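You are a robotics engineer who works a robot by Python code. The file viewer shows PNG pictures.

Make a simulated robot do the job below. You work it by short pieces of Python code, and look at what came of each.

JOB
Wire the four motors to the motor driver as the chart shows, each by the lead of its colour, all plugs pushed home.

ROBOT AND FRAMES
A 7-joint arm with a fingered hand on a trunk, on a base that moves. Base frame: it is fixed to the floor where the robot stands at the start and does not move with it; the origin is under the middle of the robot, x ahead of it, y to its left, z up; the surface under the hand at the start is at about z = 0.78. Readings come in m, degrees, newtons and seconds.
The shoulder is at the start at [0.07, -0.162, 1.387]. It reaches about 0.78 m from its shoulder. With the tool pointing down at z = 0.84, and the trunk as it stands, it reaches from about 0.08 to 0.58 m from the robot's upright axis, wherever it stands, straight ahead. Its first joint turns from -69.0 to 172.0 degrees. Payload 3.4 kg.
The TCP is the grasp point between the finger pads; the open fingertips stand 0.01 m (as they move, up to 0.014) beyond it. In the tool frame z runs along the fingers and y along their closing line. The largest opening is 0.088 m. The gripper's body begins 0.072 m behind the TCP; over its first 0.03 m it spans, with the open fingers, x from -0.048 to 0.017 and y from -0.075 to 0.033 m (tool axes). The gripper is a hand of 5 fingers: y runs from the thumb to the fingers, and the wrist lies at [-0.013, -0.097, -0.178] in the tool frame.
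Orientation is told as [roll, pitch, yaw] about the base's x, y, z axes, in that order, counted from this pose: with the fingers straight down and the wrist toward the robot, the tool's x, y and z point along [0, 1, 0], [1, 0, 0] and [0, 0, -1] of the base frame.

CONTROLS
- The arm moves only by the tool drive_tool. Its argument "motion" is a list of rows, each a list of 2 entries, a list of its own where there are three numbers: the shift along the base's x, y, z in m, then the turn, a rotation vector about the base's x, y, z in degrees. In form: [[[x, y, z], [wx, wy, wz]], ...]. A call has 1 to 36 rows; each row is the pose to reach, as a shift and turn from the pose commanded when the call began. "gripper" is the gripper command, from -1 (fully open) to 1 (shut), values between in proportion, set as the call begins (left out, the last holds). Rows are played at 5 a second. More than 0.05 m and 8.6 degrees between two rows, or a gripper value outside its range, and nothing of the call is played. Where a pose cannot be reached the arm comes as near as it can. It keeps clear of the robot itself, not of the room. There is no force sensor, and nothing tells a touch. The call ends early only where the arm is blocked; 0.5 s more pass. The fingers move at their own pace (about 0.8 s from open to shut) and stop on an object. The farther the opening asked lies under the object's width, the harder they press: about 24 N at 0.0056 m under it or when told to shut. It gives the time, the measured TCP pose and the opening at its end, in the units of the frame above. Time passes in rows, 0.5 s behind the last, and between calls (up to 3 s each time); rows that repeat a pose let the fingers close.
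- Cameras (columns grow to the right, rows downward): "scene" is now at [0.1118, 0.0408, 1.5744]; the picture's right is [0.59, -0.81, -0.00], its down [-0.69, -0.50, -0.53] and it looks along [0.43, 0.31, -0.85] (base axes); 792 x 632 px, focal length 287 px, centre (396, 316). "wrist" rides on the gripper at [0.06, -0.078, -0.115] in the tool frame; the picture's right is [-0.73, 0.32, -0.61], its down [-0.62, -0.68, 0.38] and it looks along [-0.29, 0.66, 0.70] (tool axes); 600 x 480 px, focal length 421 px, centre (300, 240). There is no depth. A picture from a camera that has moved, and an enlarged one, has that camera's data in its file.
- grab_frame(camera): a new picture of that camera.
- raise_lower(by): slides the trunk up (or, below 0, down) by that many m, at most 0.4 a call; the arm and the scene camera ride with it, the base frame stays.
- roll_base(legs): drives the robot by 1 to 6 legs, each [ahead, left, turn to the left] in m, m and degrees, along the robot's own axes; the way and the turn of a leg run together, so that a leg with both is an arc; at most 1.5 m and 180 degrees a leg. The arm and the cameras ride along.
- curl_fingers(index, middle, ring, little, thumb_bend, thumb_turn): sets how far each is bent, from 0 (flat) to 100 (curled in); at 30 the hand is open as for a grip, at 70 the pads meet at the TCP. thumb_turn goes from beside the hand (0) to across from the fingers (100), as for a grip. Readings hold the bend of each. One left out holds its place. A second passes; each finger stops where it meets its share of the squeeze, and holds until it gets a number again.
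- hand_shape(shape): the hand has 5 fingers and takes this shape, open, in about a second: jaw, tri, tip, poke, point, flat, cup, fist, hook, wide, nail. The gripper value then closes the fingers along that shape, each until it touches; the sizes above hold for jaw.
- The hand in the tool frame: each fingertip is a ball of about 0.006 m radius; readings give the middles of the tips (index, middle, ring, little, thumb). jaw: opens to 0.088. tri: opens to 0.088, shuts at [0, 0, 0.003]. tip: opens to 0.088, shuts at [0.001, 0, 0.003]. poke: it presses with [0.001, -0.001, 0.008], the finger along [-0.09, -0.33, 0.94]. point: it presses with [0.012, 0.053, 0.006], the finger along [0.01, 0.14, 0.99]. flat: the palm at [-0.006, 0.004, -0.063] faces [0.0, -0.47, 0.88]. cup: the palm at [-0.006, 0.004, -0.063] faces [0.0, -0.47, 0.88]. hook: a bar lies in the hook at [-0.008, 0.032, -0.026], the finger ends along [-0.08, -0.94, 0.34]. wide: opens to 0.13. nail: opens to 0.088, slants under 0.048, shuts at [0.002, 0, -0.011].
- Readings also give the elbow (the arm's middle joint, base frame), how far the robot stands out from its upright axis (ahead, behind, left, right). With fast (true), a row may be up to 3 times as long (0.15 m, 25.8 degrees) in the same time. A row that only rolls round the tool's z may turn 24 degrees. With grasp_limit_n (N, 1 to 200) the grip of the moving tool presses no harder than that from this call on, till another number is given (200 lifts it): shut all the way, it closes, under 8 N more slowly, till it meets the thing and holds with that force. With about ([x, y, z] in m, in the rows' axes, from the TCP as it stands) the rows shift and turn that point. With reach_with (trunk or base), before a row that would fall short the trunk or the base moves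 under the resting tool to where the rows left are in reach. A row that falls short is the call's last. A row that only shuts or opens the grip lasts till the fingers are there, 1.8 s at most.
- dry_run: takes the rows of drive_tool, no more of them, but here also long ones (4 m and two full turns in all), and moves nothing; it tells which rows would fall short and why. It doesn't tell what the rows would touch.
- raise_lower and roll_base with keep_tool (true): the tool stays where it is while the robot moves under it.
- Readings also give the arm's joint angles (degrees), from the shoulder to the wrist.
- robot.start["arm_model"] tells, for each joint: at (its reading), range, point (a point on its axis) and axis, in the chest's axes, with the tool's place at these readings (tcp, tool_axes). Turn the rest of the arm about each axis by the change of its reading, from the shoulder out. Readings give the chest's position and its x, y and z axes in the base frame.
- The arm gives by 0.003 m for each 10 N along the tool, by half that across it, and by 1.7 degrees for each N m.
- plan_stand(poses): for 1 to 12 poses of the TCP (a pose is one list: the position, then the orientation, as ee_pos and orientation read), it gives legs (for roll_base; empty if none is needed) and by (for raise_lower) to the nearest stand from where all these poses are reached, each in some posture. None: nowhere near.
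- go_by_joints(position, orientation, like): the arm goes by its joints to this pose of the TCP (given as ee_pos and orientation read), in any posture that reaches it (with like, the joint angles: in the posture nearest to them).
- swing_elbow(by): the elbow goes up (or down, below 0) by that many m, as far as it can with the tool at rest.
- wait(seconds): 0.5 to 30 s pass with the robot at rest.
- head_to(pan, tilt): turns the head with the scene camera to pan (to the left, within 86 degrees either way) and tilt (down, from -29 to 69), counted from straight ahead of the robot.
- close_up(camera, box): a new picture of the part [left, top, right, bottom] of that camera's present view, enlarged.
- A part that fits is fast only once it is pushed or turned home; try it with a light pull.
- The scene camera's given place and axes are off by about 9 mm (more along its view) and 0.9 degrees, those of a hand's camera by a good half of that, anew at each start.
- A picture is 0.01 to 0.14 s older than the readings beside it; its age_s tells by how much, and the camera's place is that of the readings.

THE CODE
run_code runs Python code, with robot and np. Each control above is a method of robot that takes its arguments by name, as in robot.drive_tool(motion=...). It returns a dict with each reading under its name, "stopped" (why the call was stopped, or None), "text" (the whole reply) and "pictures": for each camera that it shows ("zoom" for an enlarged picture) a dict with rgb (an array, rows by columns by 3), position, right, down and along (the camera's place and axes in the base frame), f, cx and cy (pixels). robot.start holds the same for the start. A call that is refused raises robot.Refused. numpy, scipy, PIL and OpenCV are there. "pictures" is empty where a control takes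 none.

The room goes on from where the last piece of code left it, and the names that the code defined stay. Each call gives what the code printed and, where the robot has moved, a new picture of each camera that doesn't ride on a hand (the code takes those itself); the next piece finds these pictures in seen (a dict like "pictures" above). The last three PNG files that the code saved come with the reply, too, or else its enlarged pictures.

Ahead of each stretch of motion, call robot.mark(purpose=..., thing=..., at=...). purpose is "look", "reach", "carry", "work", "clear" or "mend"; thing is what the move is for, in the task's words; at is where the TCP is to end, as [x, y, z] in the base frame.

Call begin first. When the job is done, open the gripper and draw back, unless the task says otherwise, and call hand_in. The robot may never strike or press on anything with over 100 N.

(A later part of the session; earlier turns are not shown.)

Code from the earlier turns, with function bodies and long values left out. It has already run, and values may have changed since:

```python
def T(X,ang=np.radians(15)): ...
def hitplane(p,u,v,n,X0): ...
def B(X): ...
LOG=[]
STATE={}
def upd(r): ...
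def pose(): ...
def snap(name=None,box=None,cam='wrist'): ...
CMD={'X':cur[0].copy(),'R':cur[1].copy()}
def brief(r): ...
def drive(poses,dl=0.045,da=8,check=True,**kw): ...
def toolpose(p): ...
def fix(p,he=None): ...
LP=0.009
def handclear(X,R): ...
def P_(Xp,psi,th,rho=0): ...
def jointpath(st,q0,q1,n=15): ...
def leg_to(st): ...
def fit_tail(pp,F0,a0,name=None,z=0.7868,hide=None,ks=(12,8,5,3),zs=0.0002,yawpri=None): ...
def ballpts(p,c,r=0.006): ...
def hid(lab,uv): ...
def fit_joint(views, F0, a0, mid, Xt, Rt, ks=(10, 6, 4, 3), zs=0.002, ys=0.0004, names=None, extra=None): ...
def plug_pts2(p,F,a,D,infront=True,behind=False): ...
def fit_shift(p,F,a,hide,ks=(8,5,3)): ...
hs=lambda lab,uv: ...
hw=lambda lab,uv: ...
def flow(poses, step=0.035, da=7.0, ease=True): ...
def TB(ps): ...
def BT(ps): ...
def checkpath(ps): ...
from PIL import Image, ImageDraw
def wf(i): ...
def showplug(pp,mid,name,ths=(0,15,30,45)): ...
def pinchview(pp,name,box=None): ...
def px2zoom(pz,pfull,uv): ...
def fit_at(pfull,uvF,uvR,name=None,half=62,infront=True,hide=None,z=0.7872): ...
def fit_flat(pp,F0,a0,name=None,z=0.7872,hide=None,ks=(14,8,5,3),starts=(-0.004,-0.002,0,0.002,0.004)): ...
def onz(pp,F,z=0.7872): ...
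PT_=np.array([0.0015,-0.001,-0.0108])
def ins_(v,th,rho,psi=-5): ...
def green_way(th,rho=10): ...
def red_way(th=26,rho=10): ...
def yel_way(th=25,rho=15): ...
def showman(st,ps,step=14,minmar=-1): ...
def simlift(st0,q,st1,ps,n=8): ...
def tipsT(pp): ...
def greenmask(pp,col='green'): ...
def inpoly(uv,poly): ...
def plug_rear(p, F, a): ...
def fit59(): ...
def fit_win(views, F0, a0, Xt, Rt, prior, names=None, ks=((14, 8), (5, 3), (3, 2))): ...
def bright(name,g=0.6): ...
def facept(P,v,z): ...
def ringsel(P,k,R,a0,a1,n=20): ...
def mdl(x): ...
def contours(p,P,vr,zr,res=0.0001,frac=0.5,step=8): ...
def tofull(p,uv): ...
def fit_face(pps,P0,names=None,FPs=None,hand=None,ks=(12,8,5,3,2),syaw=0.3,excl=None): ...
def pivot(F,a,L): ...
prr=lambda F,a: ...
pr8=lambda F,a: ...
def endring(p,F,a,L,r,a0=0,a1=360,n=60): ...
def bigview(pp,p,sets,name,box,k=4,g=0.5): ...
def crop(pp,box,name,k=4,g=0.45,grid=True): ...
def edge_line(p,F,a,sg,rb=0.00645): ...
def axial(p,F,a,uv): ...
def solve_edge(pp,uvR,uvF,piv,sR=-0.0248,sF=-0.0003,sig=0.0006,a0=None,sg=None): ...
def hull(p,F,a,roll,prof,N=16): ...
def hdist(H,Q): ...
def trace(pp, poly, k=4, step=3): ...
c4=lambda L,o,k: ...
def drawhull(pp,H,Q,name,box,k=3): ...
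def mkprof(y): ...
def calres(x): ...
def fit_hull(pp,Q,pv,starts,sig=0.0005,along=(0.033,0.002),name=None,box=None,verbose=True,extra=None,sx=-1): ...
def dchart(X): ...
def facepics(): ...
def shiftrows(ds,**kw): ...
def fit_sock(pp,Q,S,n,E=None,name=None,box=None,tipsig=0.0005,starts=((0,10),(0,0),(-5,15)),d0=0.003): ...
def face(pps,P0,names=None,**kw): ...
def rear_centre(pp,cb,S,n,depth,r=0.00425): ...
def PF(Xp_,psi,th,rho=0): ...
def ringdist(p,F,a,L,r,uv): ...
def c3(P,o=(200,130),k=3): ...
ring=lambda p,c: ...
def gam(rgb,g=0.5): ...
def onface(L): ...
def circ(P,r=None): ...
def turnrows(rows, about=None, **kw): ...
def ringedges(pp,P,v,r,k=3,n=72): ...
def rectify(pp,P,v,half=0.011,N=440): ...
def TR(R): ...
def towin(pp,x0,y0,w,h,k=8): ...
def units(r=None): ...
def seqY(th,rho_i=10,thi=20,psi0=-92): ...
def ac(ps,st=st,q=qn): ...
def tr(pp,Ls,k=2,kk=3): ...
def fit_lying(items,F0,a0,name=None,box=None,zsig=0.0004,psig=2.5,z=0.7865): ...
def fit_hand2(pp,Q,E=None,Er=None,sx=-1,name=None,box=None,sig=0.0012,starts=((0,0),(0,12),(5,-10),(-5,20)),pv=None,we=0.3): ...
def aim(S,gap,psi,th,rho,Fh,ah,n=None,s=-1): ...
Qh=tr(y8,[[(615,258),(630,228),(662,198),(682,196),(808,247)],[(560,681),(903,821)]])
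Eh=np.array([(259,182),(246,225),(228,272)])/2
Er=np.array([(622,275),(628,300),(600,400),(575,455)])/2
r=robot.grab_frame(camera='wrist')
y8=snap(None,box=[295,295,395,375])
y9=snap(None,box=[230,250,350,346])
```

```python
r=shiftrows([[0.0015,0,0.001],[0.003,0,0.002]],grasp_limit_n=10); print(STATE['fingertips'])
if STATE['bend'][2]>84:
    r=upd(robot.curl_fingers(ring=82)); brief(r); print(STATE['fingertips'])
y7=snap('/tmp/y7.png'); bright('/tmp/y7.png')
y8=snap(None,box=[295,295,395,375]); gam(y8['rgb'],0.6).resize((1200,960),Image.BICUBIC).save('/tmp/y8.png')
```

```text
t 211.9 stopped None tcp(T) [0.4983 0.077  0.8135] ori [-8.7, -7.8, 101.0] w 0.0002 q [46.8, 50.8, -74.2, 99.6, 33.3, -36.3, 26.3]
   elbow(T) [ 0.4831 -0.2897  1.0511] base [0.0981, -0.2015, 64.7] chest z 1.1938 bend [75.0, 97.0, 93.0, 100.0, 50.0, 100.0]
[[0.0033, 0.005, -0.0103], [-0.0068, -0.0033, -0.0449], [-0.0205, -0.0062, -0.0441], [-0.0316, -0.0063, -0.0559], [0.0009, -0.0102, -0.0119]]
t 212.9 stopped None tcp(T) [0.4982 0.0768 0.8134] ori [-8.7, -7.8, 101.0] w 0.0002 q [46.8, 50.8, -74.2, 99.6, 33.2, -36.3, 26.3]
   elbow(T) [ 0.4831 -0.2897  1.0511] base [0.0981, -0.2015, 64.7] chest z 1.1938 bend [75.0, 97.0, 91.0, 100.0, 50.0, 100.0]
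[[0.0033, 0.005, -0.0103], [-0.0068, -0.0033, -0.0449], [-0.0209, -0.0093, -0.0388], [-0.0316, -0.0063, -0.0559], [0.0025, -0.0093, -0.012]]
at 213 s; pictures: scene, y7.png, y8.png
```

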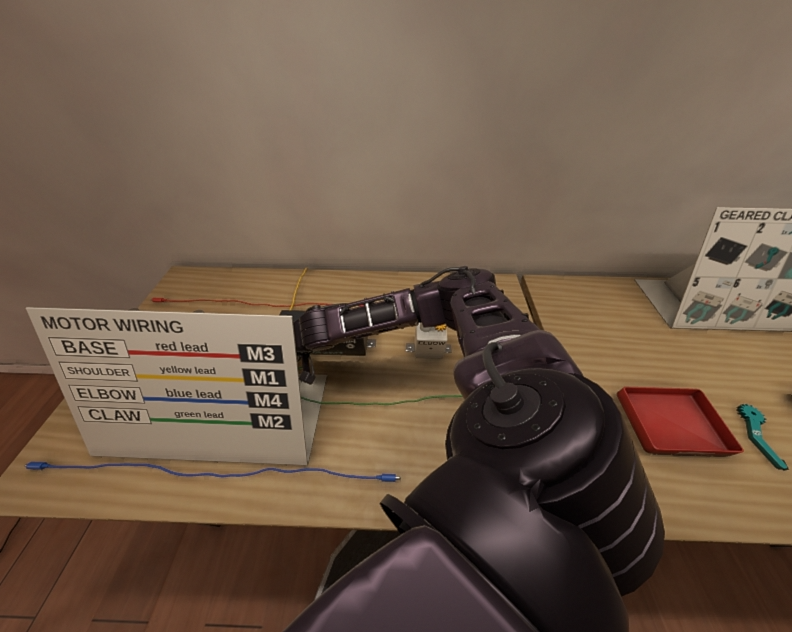

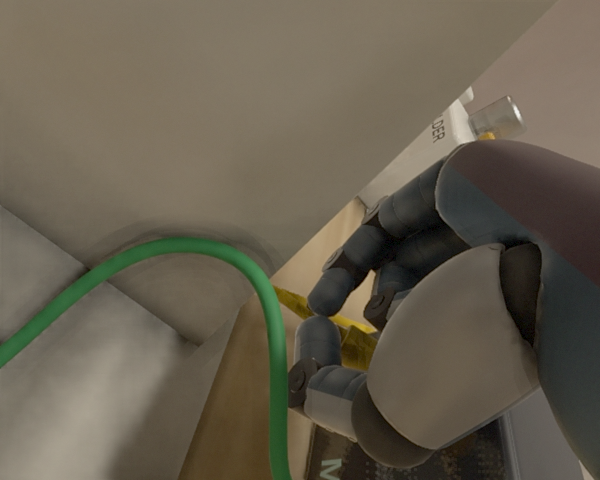

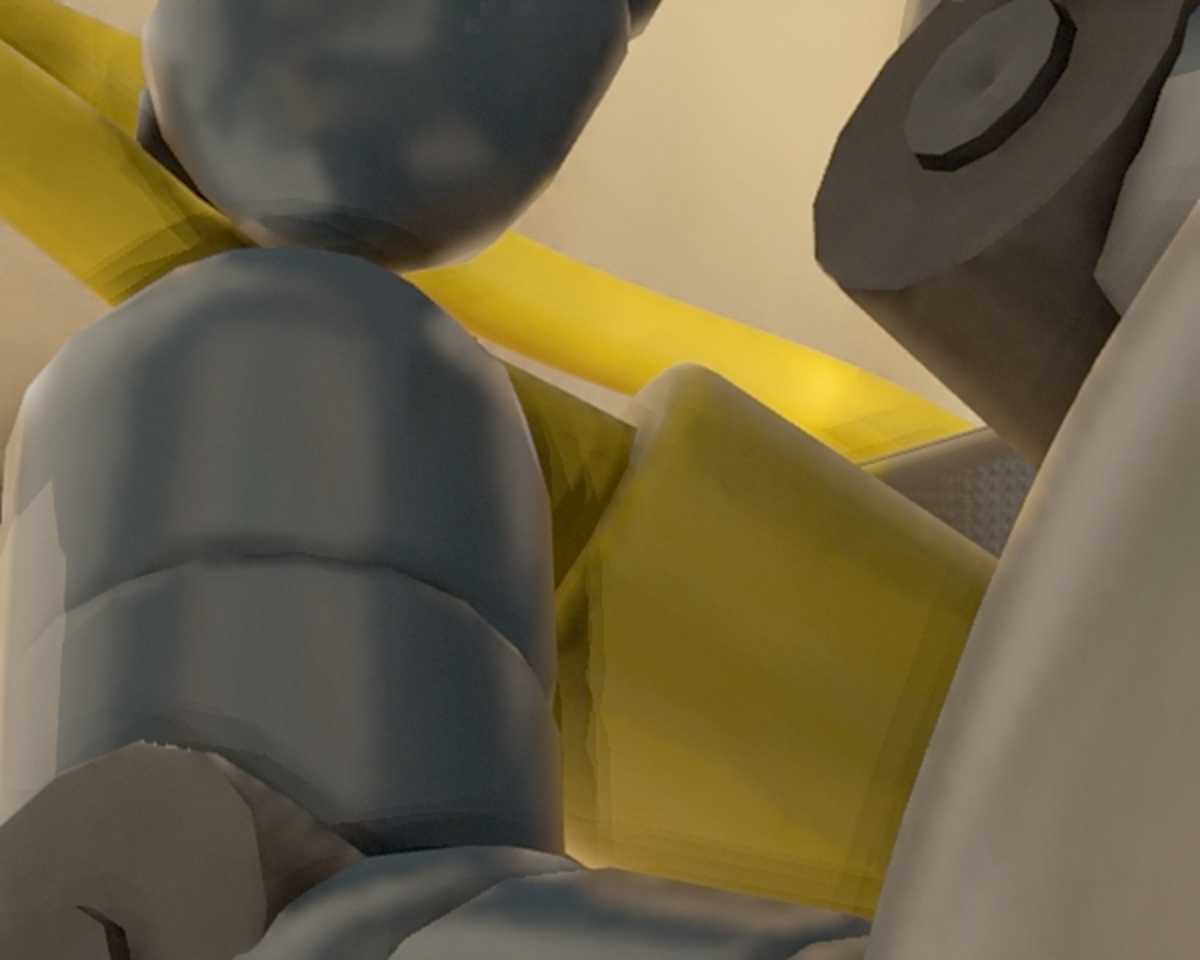

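```python
Qh=tr(y8,[[(622,415),(640,390),(675,364),(700,364),(860,462)],[(880,475),(992,553)],[(567,853),(585,866)]])
Er=np.array([(635,428),(625,480),(600,530),(557,597)])/2
Fh,ah=fit_hand2(y8,Qh,None,Er,name='/tmp/h.png',starts=((0,0),(0,-30),(-10,-15),(-20,0)),sig=0.005)
y9=snap(None,box=[240,250,400,378]); pinchview(y9,'/tmp/y9.png')
```

```text
cost 9.00 F [-0.0312 -0.0079 -0.0194] yaw/pitch [ -7.6 -20. ] tip [-0.0396 -0.0091 -0.0224] along 0.0353 off [-1.3 -1.1  3.8]
cost 9.41 F [-0.028  -0.0115 -0.0238] yaw/pitch [-17.4 -33.2] tip [-0.0351 -0.0142 -0.0287] along 0.0339 off [-4.4  0.8  5.9]
world yaw -16.8 pitch 27.2
at 213 s; pictures: h.png, y9.png
```

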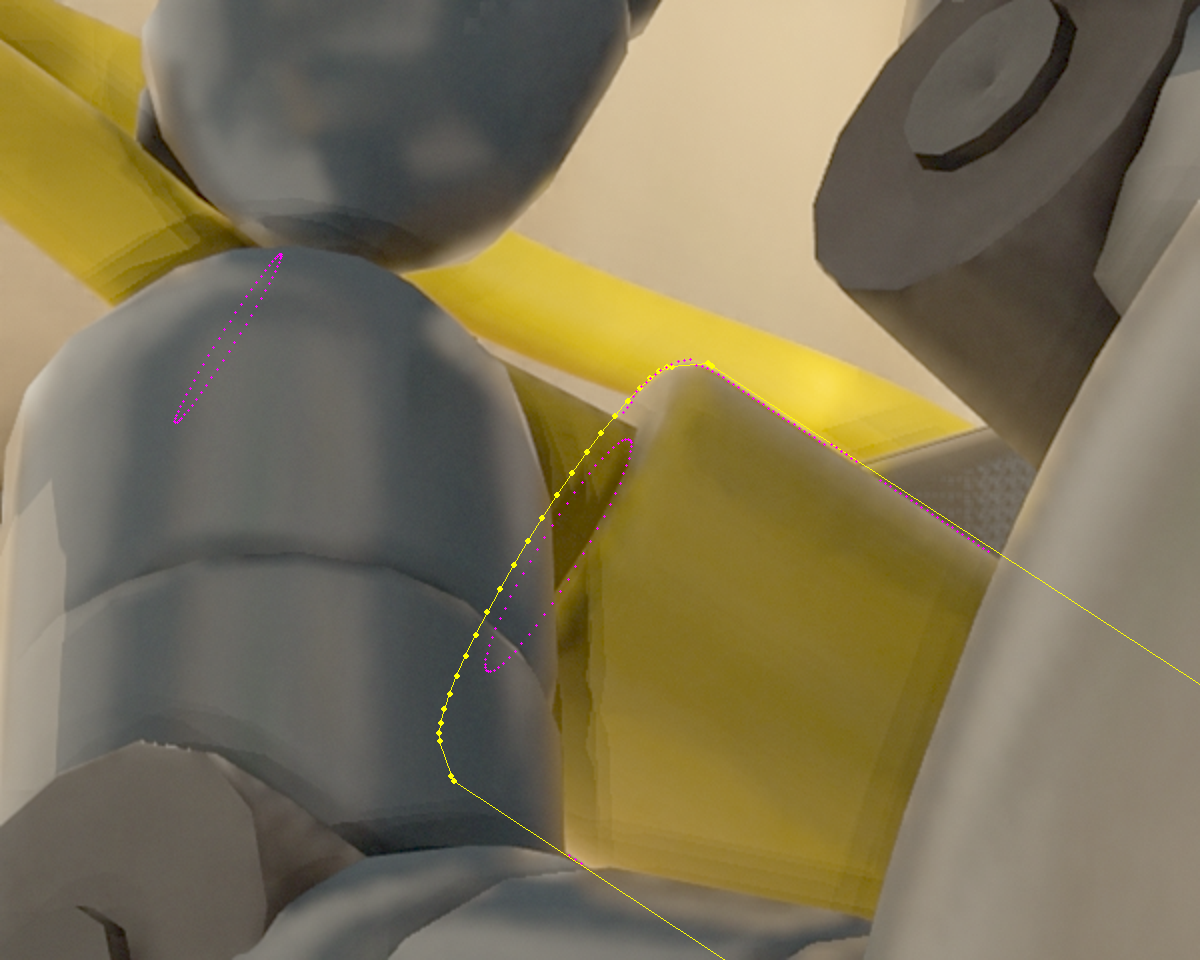

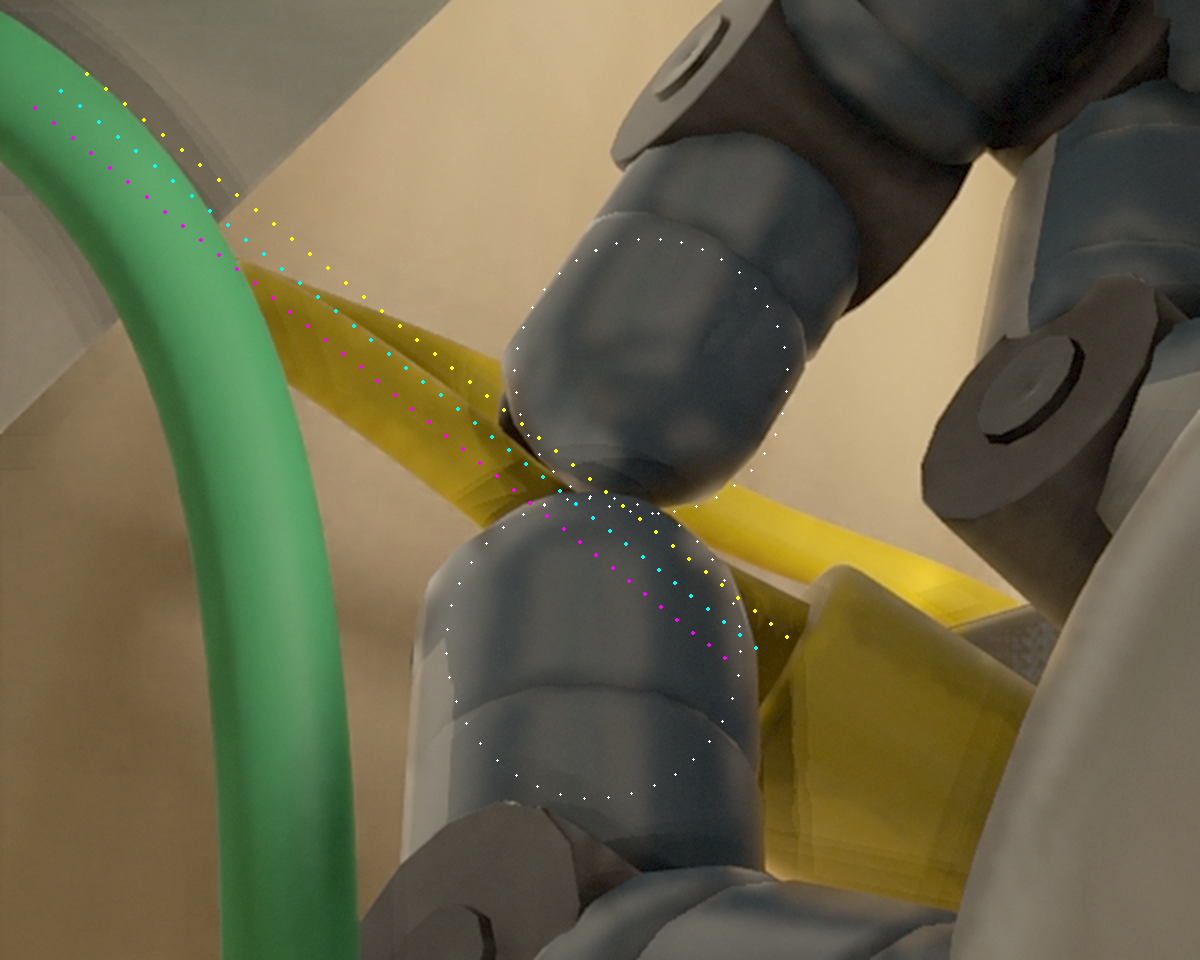

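```python
p=fix(y7)
for uv in [(2,207),(100,278),(197,347)]: print('gusset foot',T(hitplane(p,*uv,[0,0,1],[0,0,0.783])))
for uv in [(236,312),(210,390),(181,478)]: print('plate edge',T(hitplane(p,*uv,[0,0,1],[0,0,0.783])))
vg=T(hitplane(p,197,347,[0,0,1],[0,0,0.783]))[1]
for uv in [(240,301),(300,247),(400,152),(480,73),(553,2)]: print('gusset edge',T(hitplane(p,*uv,B([0,1,0]),B([0,vg,0]))))
print('leg at corner',T(hitplane(p,372,332,B([0,1,0]),B([0,0.111,0]))))
for u_ in (0.494,0.498):
    for th in (8,12,16):
        print(u_,th,handclear(*P_([u_,0.079,0.7865],-4,th,0)))
```

```text
gusset foot [0.408 0.066 0.783]
gusset foot [0.4392 0.0653 0.783 ]
gusset foot [0.4781 0.0647 0.783 ]
plate edge [0.488  0.0863 0.783 ]
plate edge [0.4887 0.0545 0.783 ]
plate edge [0.4894 0.0278 0.783 ]
gusset edge [0.4676 0.0647 0.8157]
gusset edge [0.46   0.0647 0.845 ]
gusset edge [0.4508 0.0647 0.8777]
gusset edge [0.4455 0.0647 0.8953]
gusset edge [0.442  0.0647 0.9071]
leg at corner [0.5503 0.111  0.8018]
0.494 8 {'cam': 35, 'bar': 52, 'little': 9, 'palm': 8, 'fing': 5}
0.494 12 {'cam': 30, 'bar': 52, 'little': 12, 'palm': 7, 'fing': 5}
0.494 16 {'cam': 26, 'bar': 51, 'little': 15, 'palm': 5, 'fing': 5}
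0.498 8 {'cam': 39, 'bar': 52, 'little': 5, 'palm': 4, 'fing': 5}
0.498 12 {'cam': 34, 'bar': 52, 'little': 8, 'palm': 9, 'fing': 5}
0.498 16 {'cam': 30, 'bar': 51, 'little': 11, 'palm': 7, 'fing': 5}
at 213 s; pictures: none, as the robot has not moved
```

```python
cur=T(CMD['X']+CMD['R']@PT_); print(cur)
ps=TB([P_([0.4975,0.078,z],-4,th,rho) for z,th,rho in ((0.816,9.5,6.5),(0.805,10.5,4),(0.795,11.5,1.5),(0.7895,12,0),(0.7868,12,0))])
robot.mark(purpose='mend',thing='yellow lead\'s right plug, set down and gripped anew',at=[float(x) for x in ps[-1][0]])
r=drive(ps)
r=shiftrows([[0,0,0]],gripper=0.72,grasp_limit_n=5)
y7=snap('/tmp/y7.png'); bright('/tmp/y7.png')
y8=snap(None,box=[275,275,395,371]); gam(y8['rgb'],0.6).resize((1200,960),Image.BICUBIC).save('/tmp/y8.png'); print(tipsT(y8),y8['tips'])
```

```text
[0.4951 0.0746 0.8225]
t 214.7 stopped None tcp(T) [0.5012 0.0785 0.7788] ori [-12.0, 0.1, 101.2] w 0.0002 q [48.4, 45.2, -77.5, 92.7, 34.1, -41.8, 22.5]
   elbow(T) [ 0.48   -0.2638  1.0423] base [0.0981, -0.2015, 64.7] chest z 1.1939 bend [76.0, 97.0, 89.0, 100.0, 50.0, 100.0]
t 215.6 stopped None tcp(T) [0.5017 0.0775 0.7773] ori [-12.0, 0.1, 101.2] w 0.0175 q [48.3, 45.1, -77.5, 92.6, 34.0, -41.7, 22.6]
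   elbow(T) [ 0.48   -0.2638  1.0423] base [0.0981, -0.2015, 64.7] chest z 1.1938 bend [71.0, 93.0, 95.0, 96.0, 50.0, 100.0]
(array([0.4996, 0.0956, 0.7859]), array([0.497 , 0.0664, 0.7884])) [[ 0.002   0.0163 -0.0092]
 [-0.0083 -0.0031 -0.0408]
 [-0.0215 -0.0054 -0.0462]
 [-0.0313 -0.0069 -0.0524]
 [ 0.0021 -0.013  -0.0118]]
at 216 s; pictures: scene, y7.png, y8.png
```

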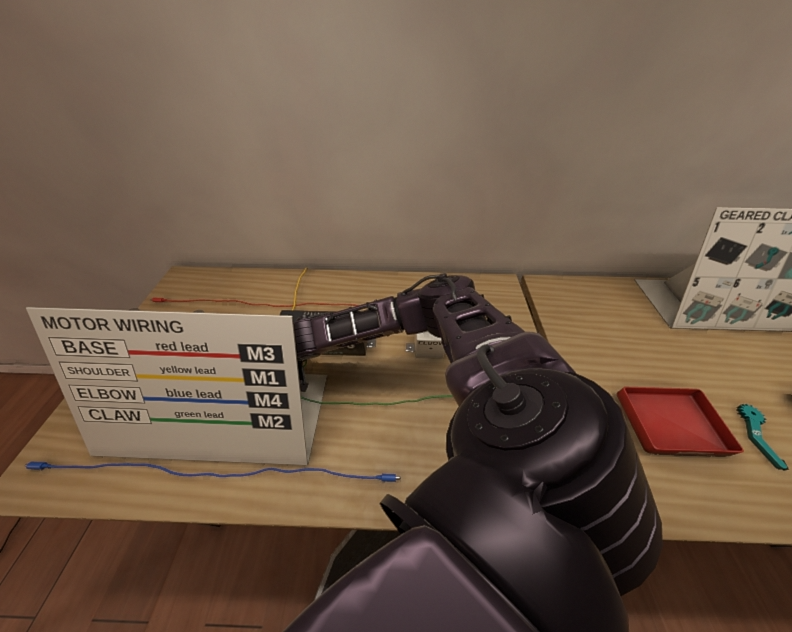

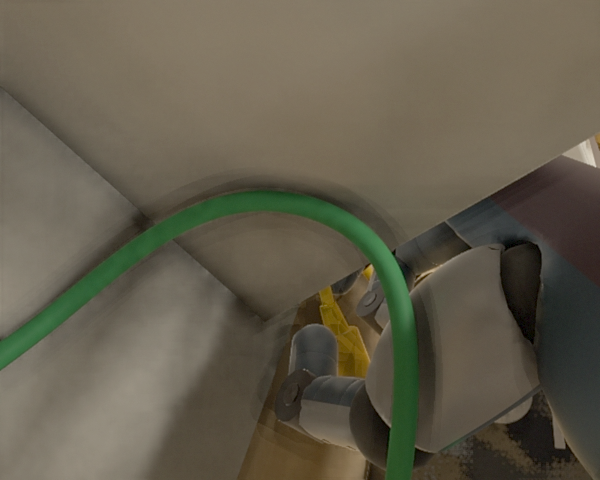

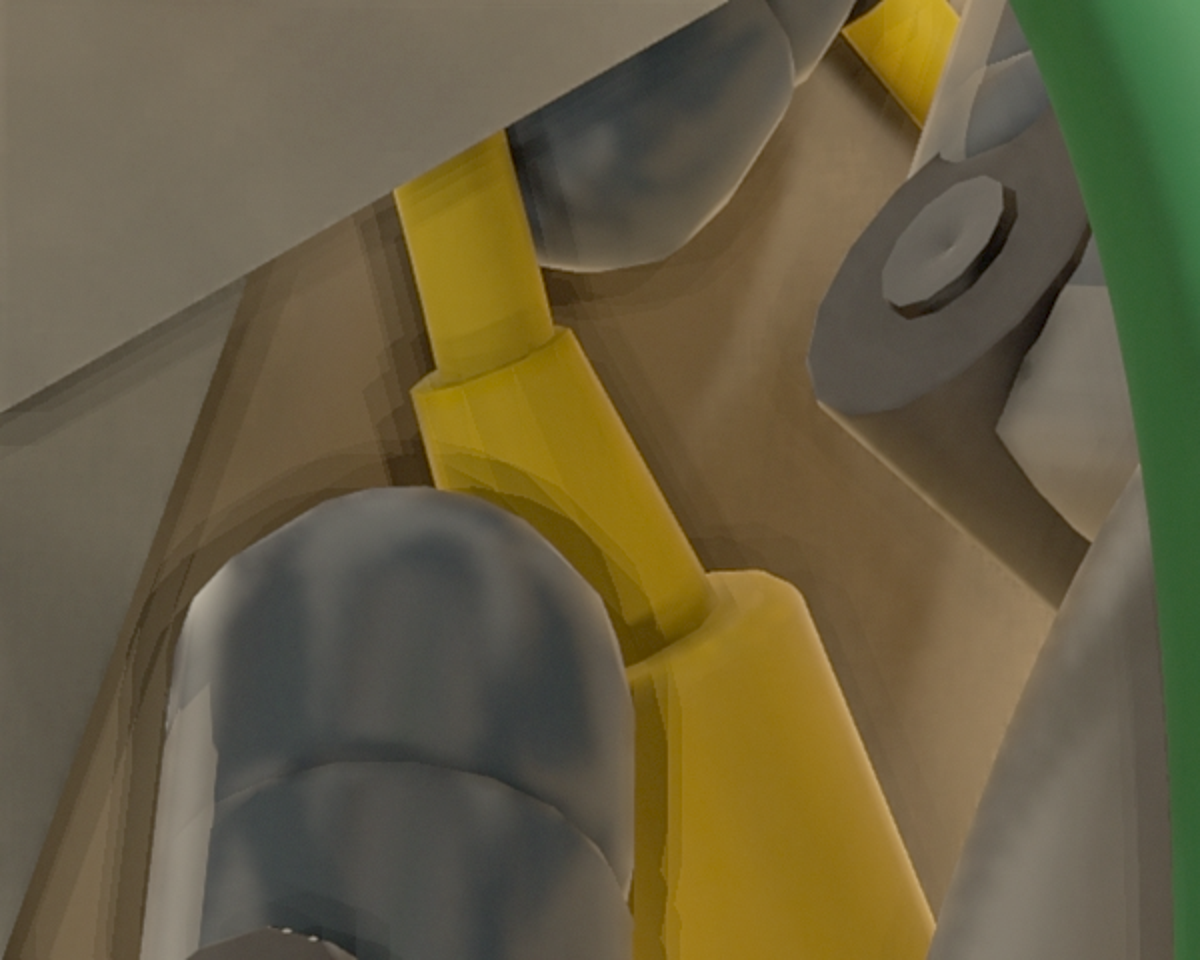

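```python
Q4=tr(y8,[[(712,573),(755,570),(795,587),(806,602),(932,925)]])
E4=np.array([(436,372),(411,391),(420,396),(470,382),(530,357),(570,335),(568,327),(553,327)])/2
F,a=fit_lying([(y8,Q4,E4)],B([0.53,0.055,0.7865]),B([0.8,-0.6,0]),'/tmp/y3.png',zsig=0.0005,psig=1.5,z=0.787)
print('boot6',T(F-0.032*a),'end',T(F-0.0365*a),'tip',T(F+0.009*a))
```

```text
cost 3.4 F [0.5286 0.061  0.7876] rear [0.5067 0.075  0.7868] psi -32.6 pitch 1.7
boot6 [0.5017 0.0782 0.7867] end [0.4979 0.0806 0.7865] tip [0.5362 0.0562 0.7879]
at 216 s; pictures: y3.png
```

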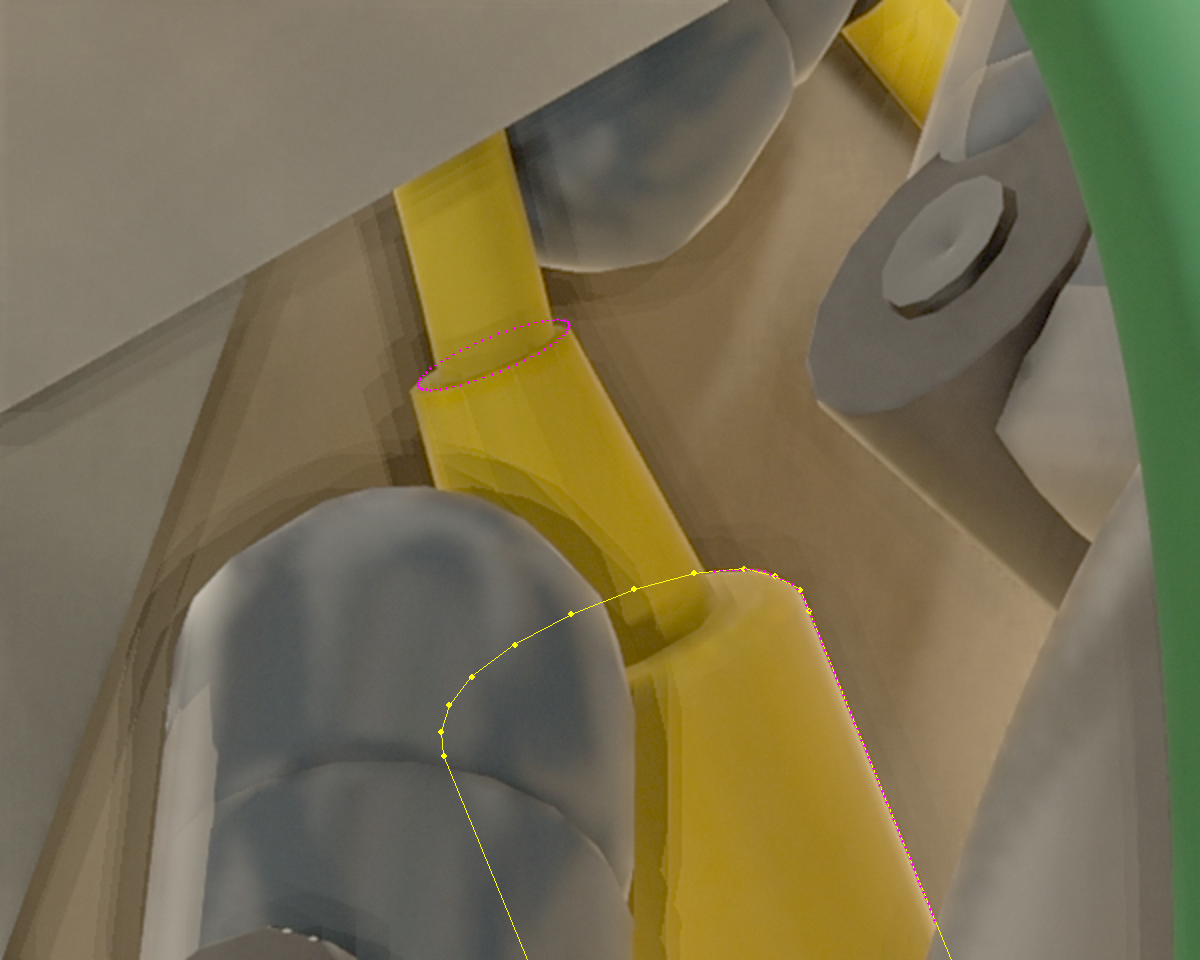

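```python
r=shiftrows([[0.0004,0,-0.0003],[0.0008,0,-0.0006],[0.001,0,-0.0008],[0.001,0,-0.0008]],gripper=1,grasp_limit_n=5)
y8=snap(None,box=[285,285,395,373]); gam(y8['rgb'],0.6).resize((1200,960),Image.BICUBIC).save('/tmp/y8.png'); print(tipsT(y8),y8['tips'])
pinchview(y8,'/tmp/y9.png')
```

```text
t 218.0 stopped None tcp(T) [0.5032 0.0785 0.7765] ori [-12.0, 0.0, 101.2] w 0.0011 q [48.4, 45.1, -77.5, 92.2, 34.2, -41.4, 22.4]
   elbow(T) [ 0.48   -0.2638  1.0423] base [0.0981, -0.2015, 64.7] chest z 1.1938 bend [76.0, 97.0, 98.0, 99.0, 50.0, 100.0]
(array([0.4987, 0.0824, 0.7855]), array([0.499, 0.069, 0.788])) [[ 0.003   0.0022 -0.0098]
 [-0.0073 -0.002  -0.0436]
 [-0.021  -0.0056 -0.0503]
 [-0.0296 -0.0064 -0.0542]
 [ 0.0013 -0.0111 -0.012 ]]
at 218 s; pictures: scene, y8.png, y9.png
```

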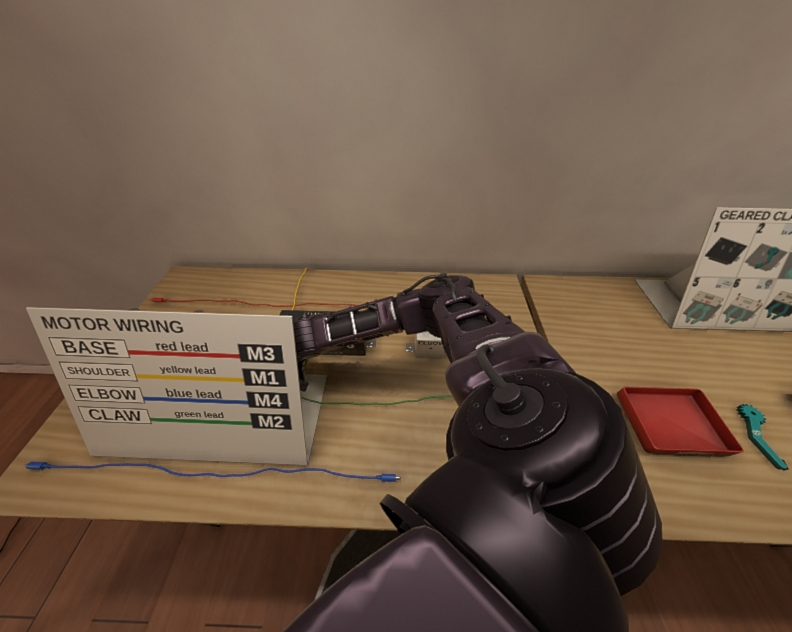

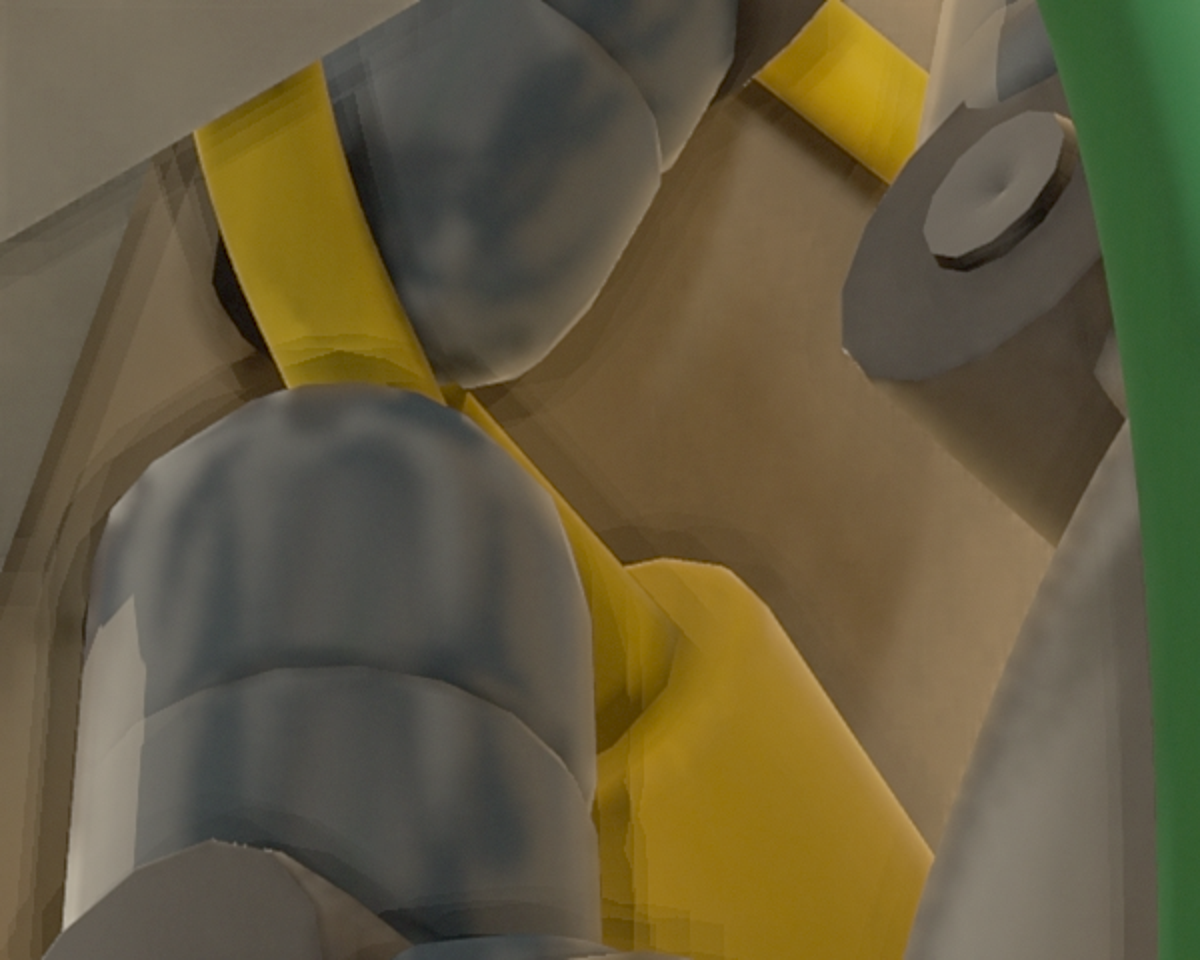

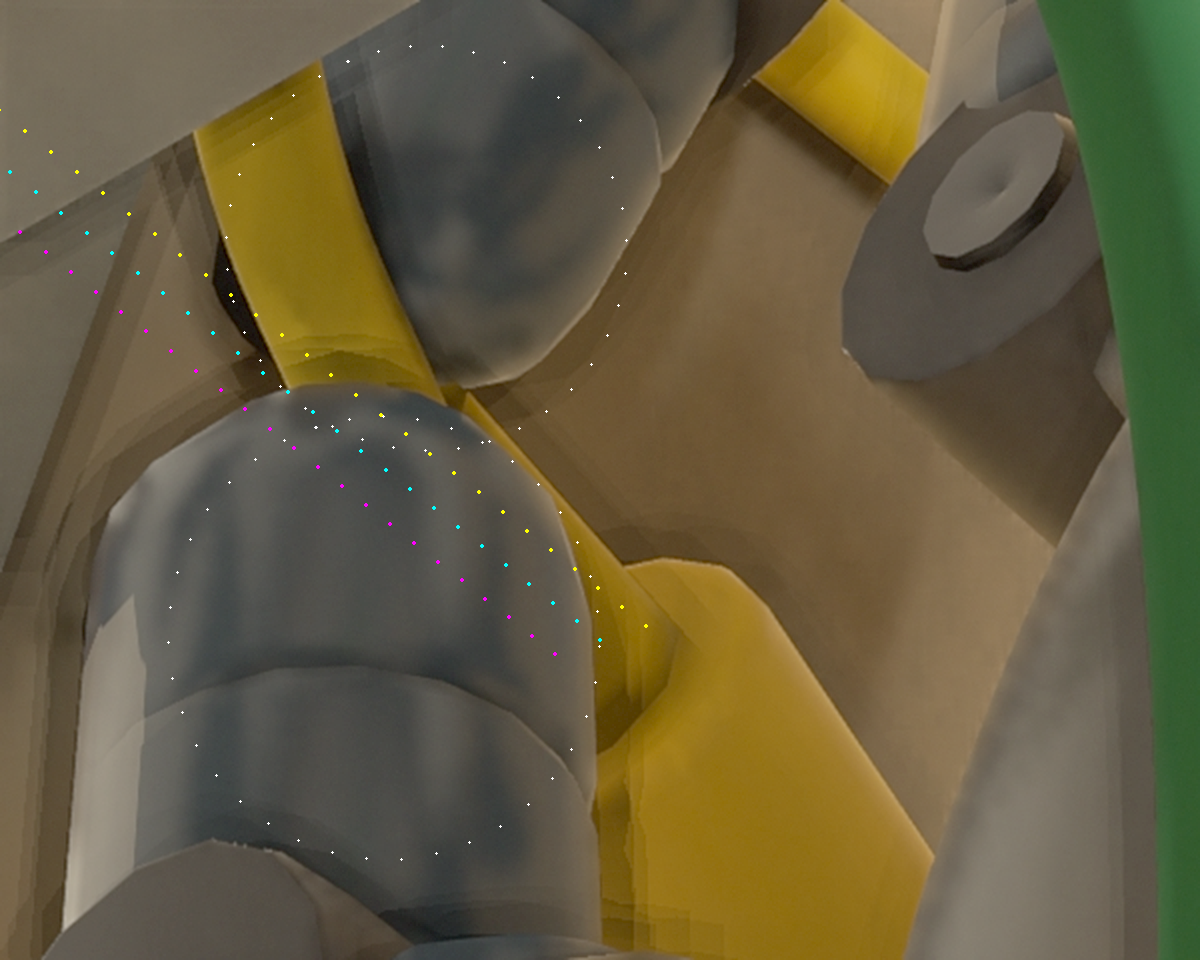

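```python
Q4=tr(y8,[[(628,565),(662,558),(725,567),(768,606),(930,852)]])
E4=np.array([(441,385),(458,384),(468,393)])/2
Er=np.array([(660,612),(682,632),(668,685),(630,735),(600,752)])/2
Fh,ah=fit_hand2(y8,Q4,E4,Er,name='/tmp/h.png',starts=((0,12),(-15,12),(-25,12)),sig=0.002)
Xt,Rt=toolpose(y8); print('F',T(Xt+Rt@Fh),'rear',T(Xt+Rt@(Fh-0.026*ah)),'tip',T(Xt+Rt@(Fh+LP*ah)))
F,a=fit_lying([(y8,Q4,E4)],B([0.533,0.065,0.7865]),B([0.95,-0.3,0]),None,zsig=0.0003,psig=1.,z=0.7868); print('tip',T(F+LP*a))
```

```text
cost 6.05 F [-0.0357 -0.0079  0.0007] yaw/pitch [-9.8 11.5] tip [-0.0444 -0.0094  0.0025] along 0.0394 off [0.2 3.3 3.8]
cost 7.44 F [-0.0353 -0.0088 -0.0004] yaw/pitch [-10.6  10.7] tip [-0.044  -0.0104  0.0013] along 0.0389 off [0.1 2.8 3.3]
world yaw -13.7 pitch 0.3
F [0.5379 0.0696 0.7832] rear [0.5127 0.0757 0.7831] tip [0.5467 0.0675 0.7833]
cost 5.7 F [0.5331 0.0655 0.7878] rear [0.5082 0.0727 0.7868] psi -16.0 pitch 2.4
tip [0.5418 0.063  0.7882]
at 218 s; pictures: h.png
```

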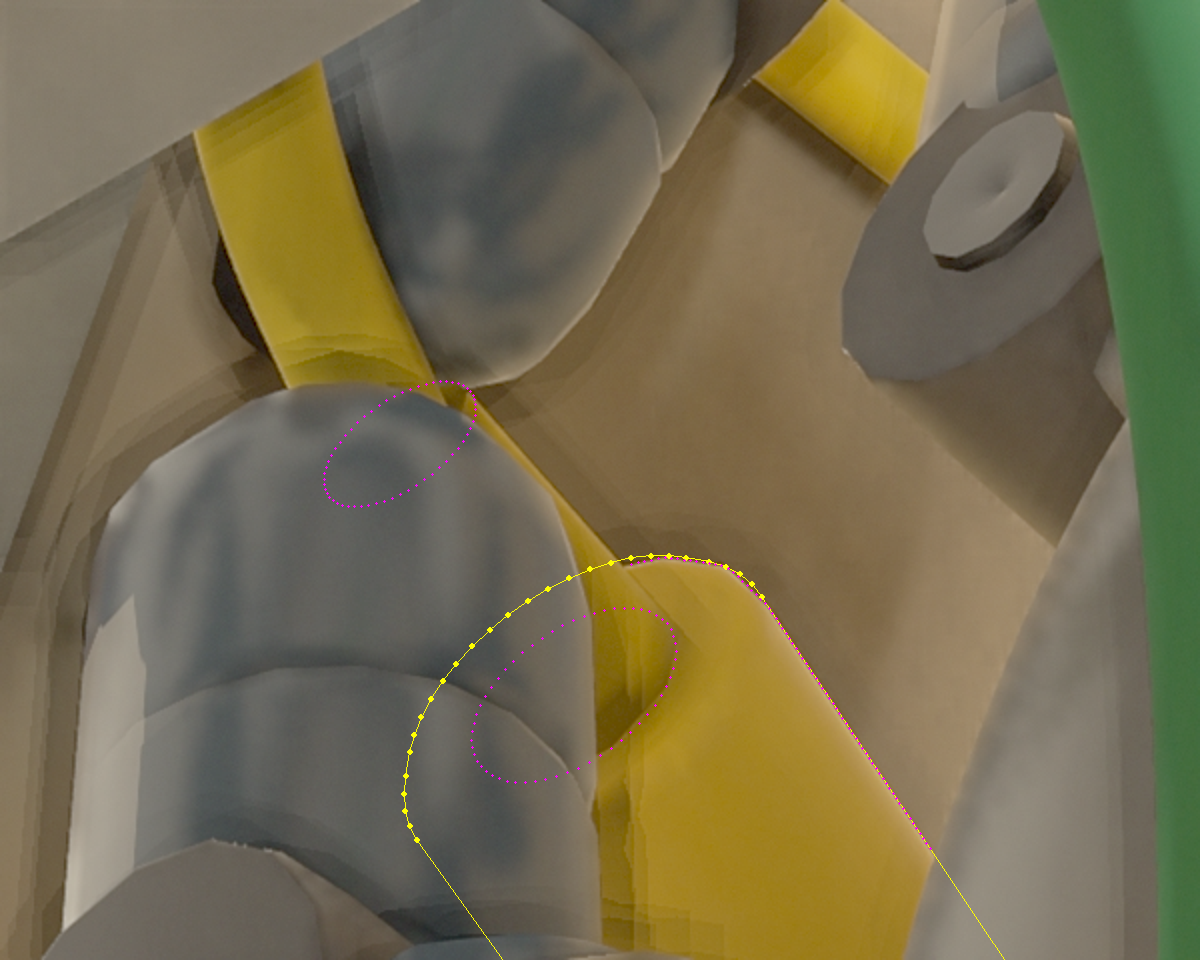

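```python
F_l,a_l=F,a
Xt,Rt=toolpose(y8); Fh=Rt.T@(F_l-Xt); ah=Rt.T@a_l; print('in tool',Fh,ah)
r=upd(robot.curl_fingers(ring=81)); brief(r); tp=np.array(STATE['fingertips']); print(tp)
d=tp[2]-Fh; print('ring tip from plug axis mm',((d-ah*(d@ah))*1000).round(1),'along',(d@ah*1000).round(1))
y8=snap(None,box=[285,285,395,373]); gam(y8['rgb'],0.6).resize((1200,960),Image.BICUBIC).save('/tmp/y8.png')
```

```text
in tool [-0.0323 -0.0123 -0.0047] [-0.9644 -0.2095  0.1616]
t 218.9 stopped None tcp(T) [0.5032 0.0785 0.7765] ori [-12.0, 0.0, 101.2] w 0.0 q [48.4, 45.1, -77.5, 92.2, 34.2, -41.4, 22.4]
   elbow(T) [ 0.48   -0.2638  1.0423] base [0.0981, -0.2015, 64.7] chest z 1.1938 bend [76.0, 98.0, 95.0, 100.0, 50.0, 100.0]
[[ 0.003   0.0022 -0.0098]
 [-0.0064 -0.0032 -0.0463]
 [-0.0208 -0.0072 -0.0466]
 [-0.03   -0.0069 -0.0564]
 [ 0.0013 -0.0111 -0.012 ]]
ring tip from plug axis mm [ -6.8   1.2 -38.8] along -18.9
at 219 s; pictures: scene, y8.png
```

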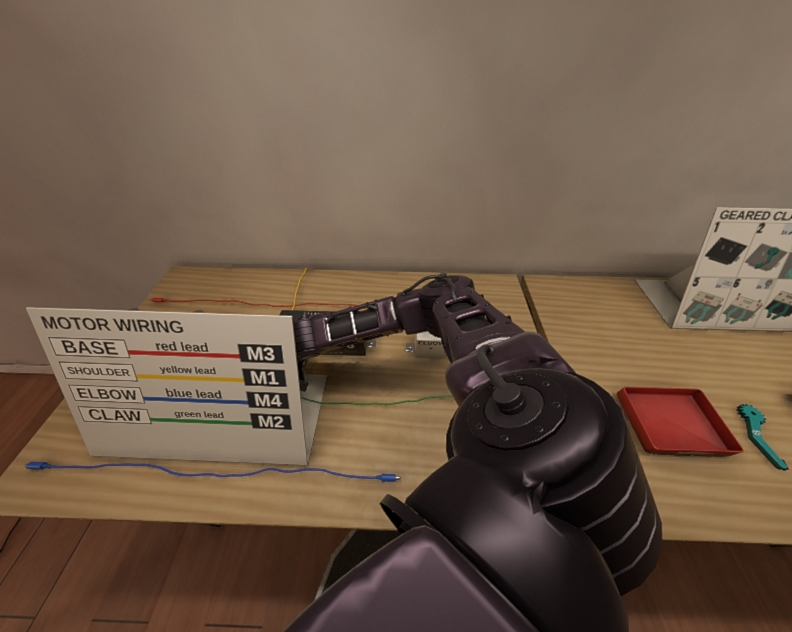

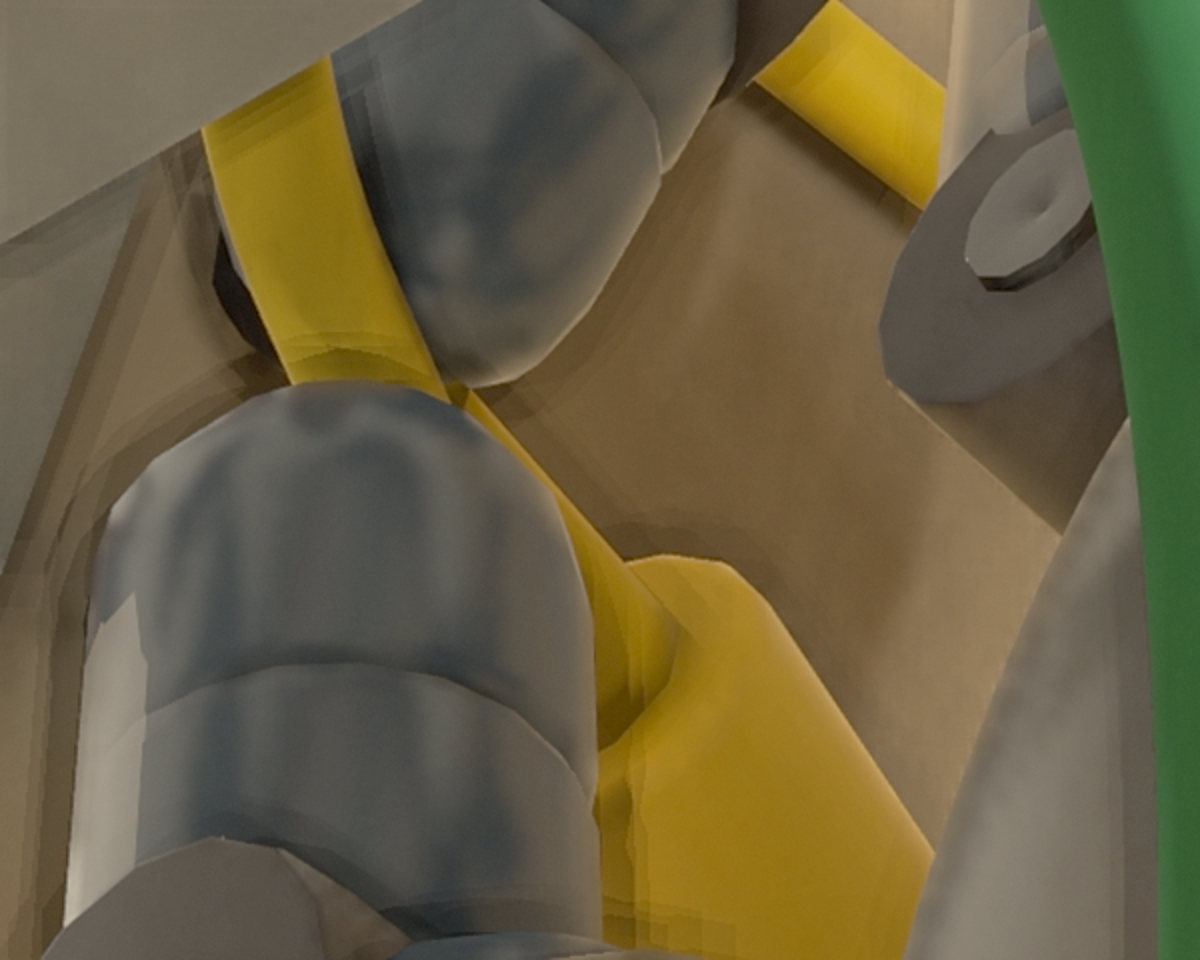

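```python
r=upd(robot.wait(seconds=4)); brief(r); tp=np.array(STATE['fingertips']); print(tp)
d=tp[2]-Fh; print('ring tip from plug axis mm',((d-ah*(d@ah))*1000).round(1),'along',(d@ah*1000).round(1))
y8=snap(None,box=[285,285,395,373]); gam(y8['rgb'],0.6).resize((1200,960),Image.BICUBIC).save('/tmp/y8.png')
```

```text
t 222.9 stopped None tcp(T) [0.5031 0.0785 0.7765] ori [-12.0, 0.0, 101.2] w 0.0 q [48.4, 45.1, -77.6, 92.2, 34.2, -41.4, 22.4]
   elbow(T) [ 0.48   -0.2638  1.0423] base [0.0981, -0.2015, 64.7] chest z 1.1938 bend [76.0, 98.0, 95.0, 100.0, 50.0, 100.0]
[[ 0.003   0.0022 -0.0098]
 [-0.0064 -0.0032 -0.0463]
 [-0.0201 -0.007  -0.0463]
 [-0.03   -0.0069 -0.0564]
 [ 0.0013 -0.0111 -0.012 ]]
ring tip from plug axis mm [ -6.7   1.2 -38.4] along -19.6
at 223 s; pictures: scene, y8.png
```

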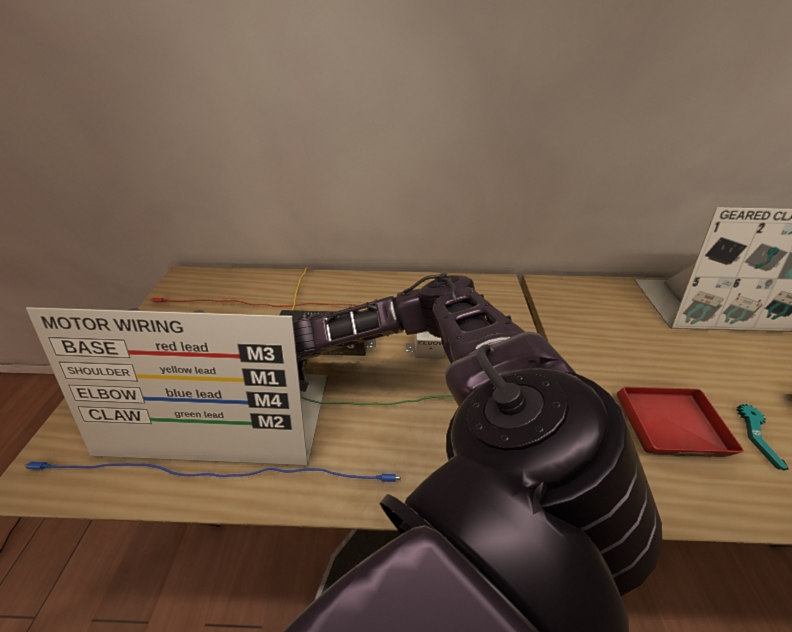

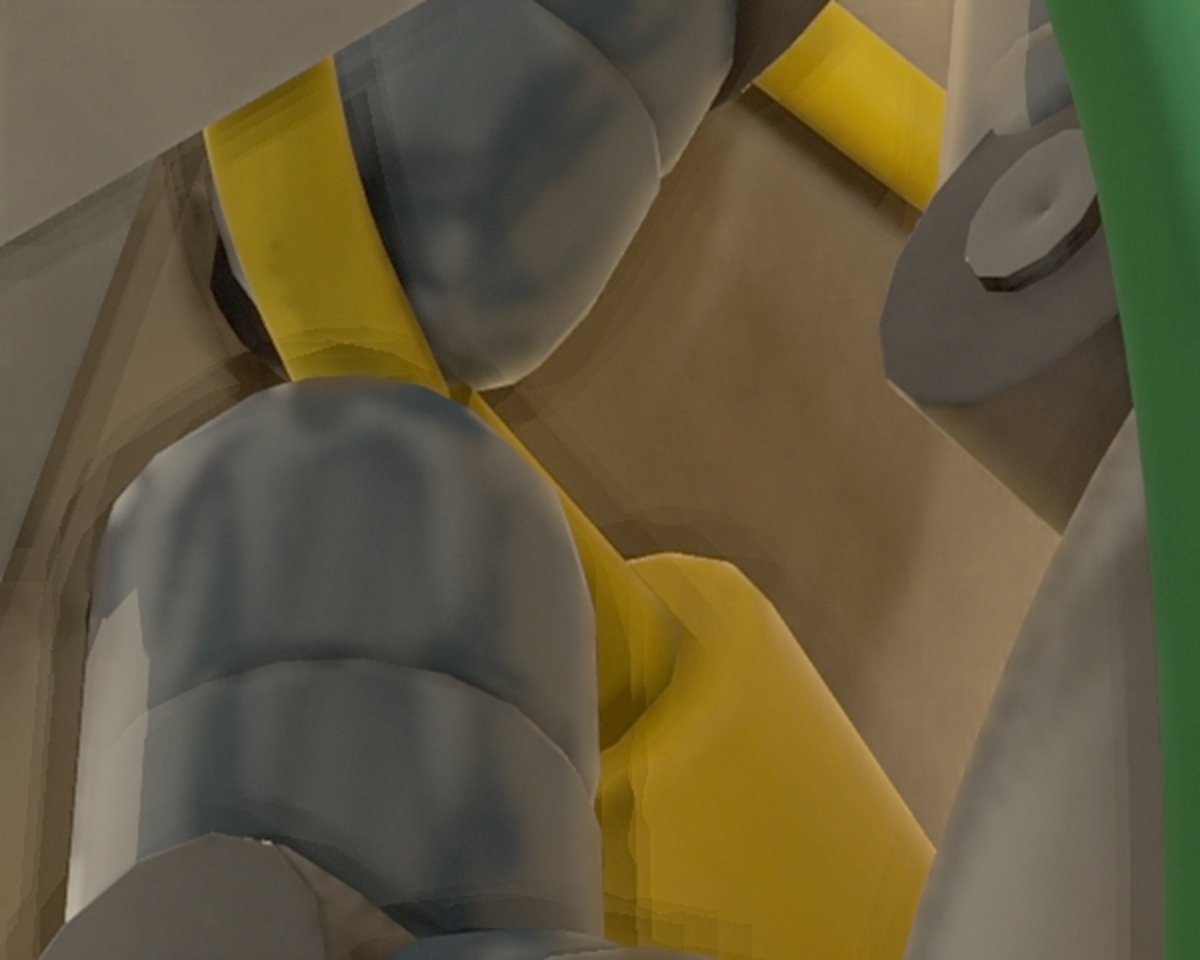

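```python
import inspect
wA=snap('wA.png')
sA=snap('sA.png',cam='scene')
print(wA.keys())
print(pose())
```

```text
dict_keys(['position', 'right', 'down', 'along', 'f', 'cx', 'cy', 'age_s', 'rgb', 'cam', 'tcp', 'R', 'tips', 'base'])
(array([0.4656, 0.206 , 0.7765]), array([[-0.9595, -0.1942,  0.204 ],
       [-0.19  ,  0.981 ,  0.0404],
       [-0.2079,  0.    , -0.9781]]))
at 223 s; pictures: wA.png, sA.png
```

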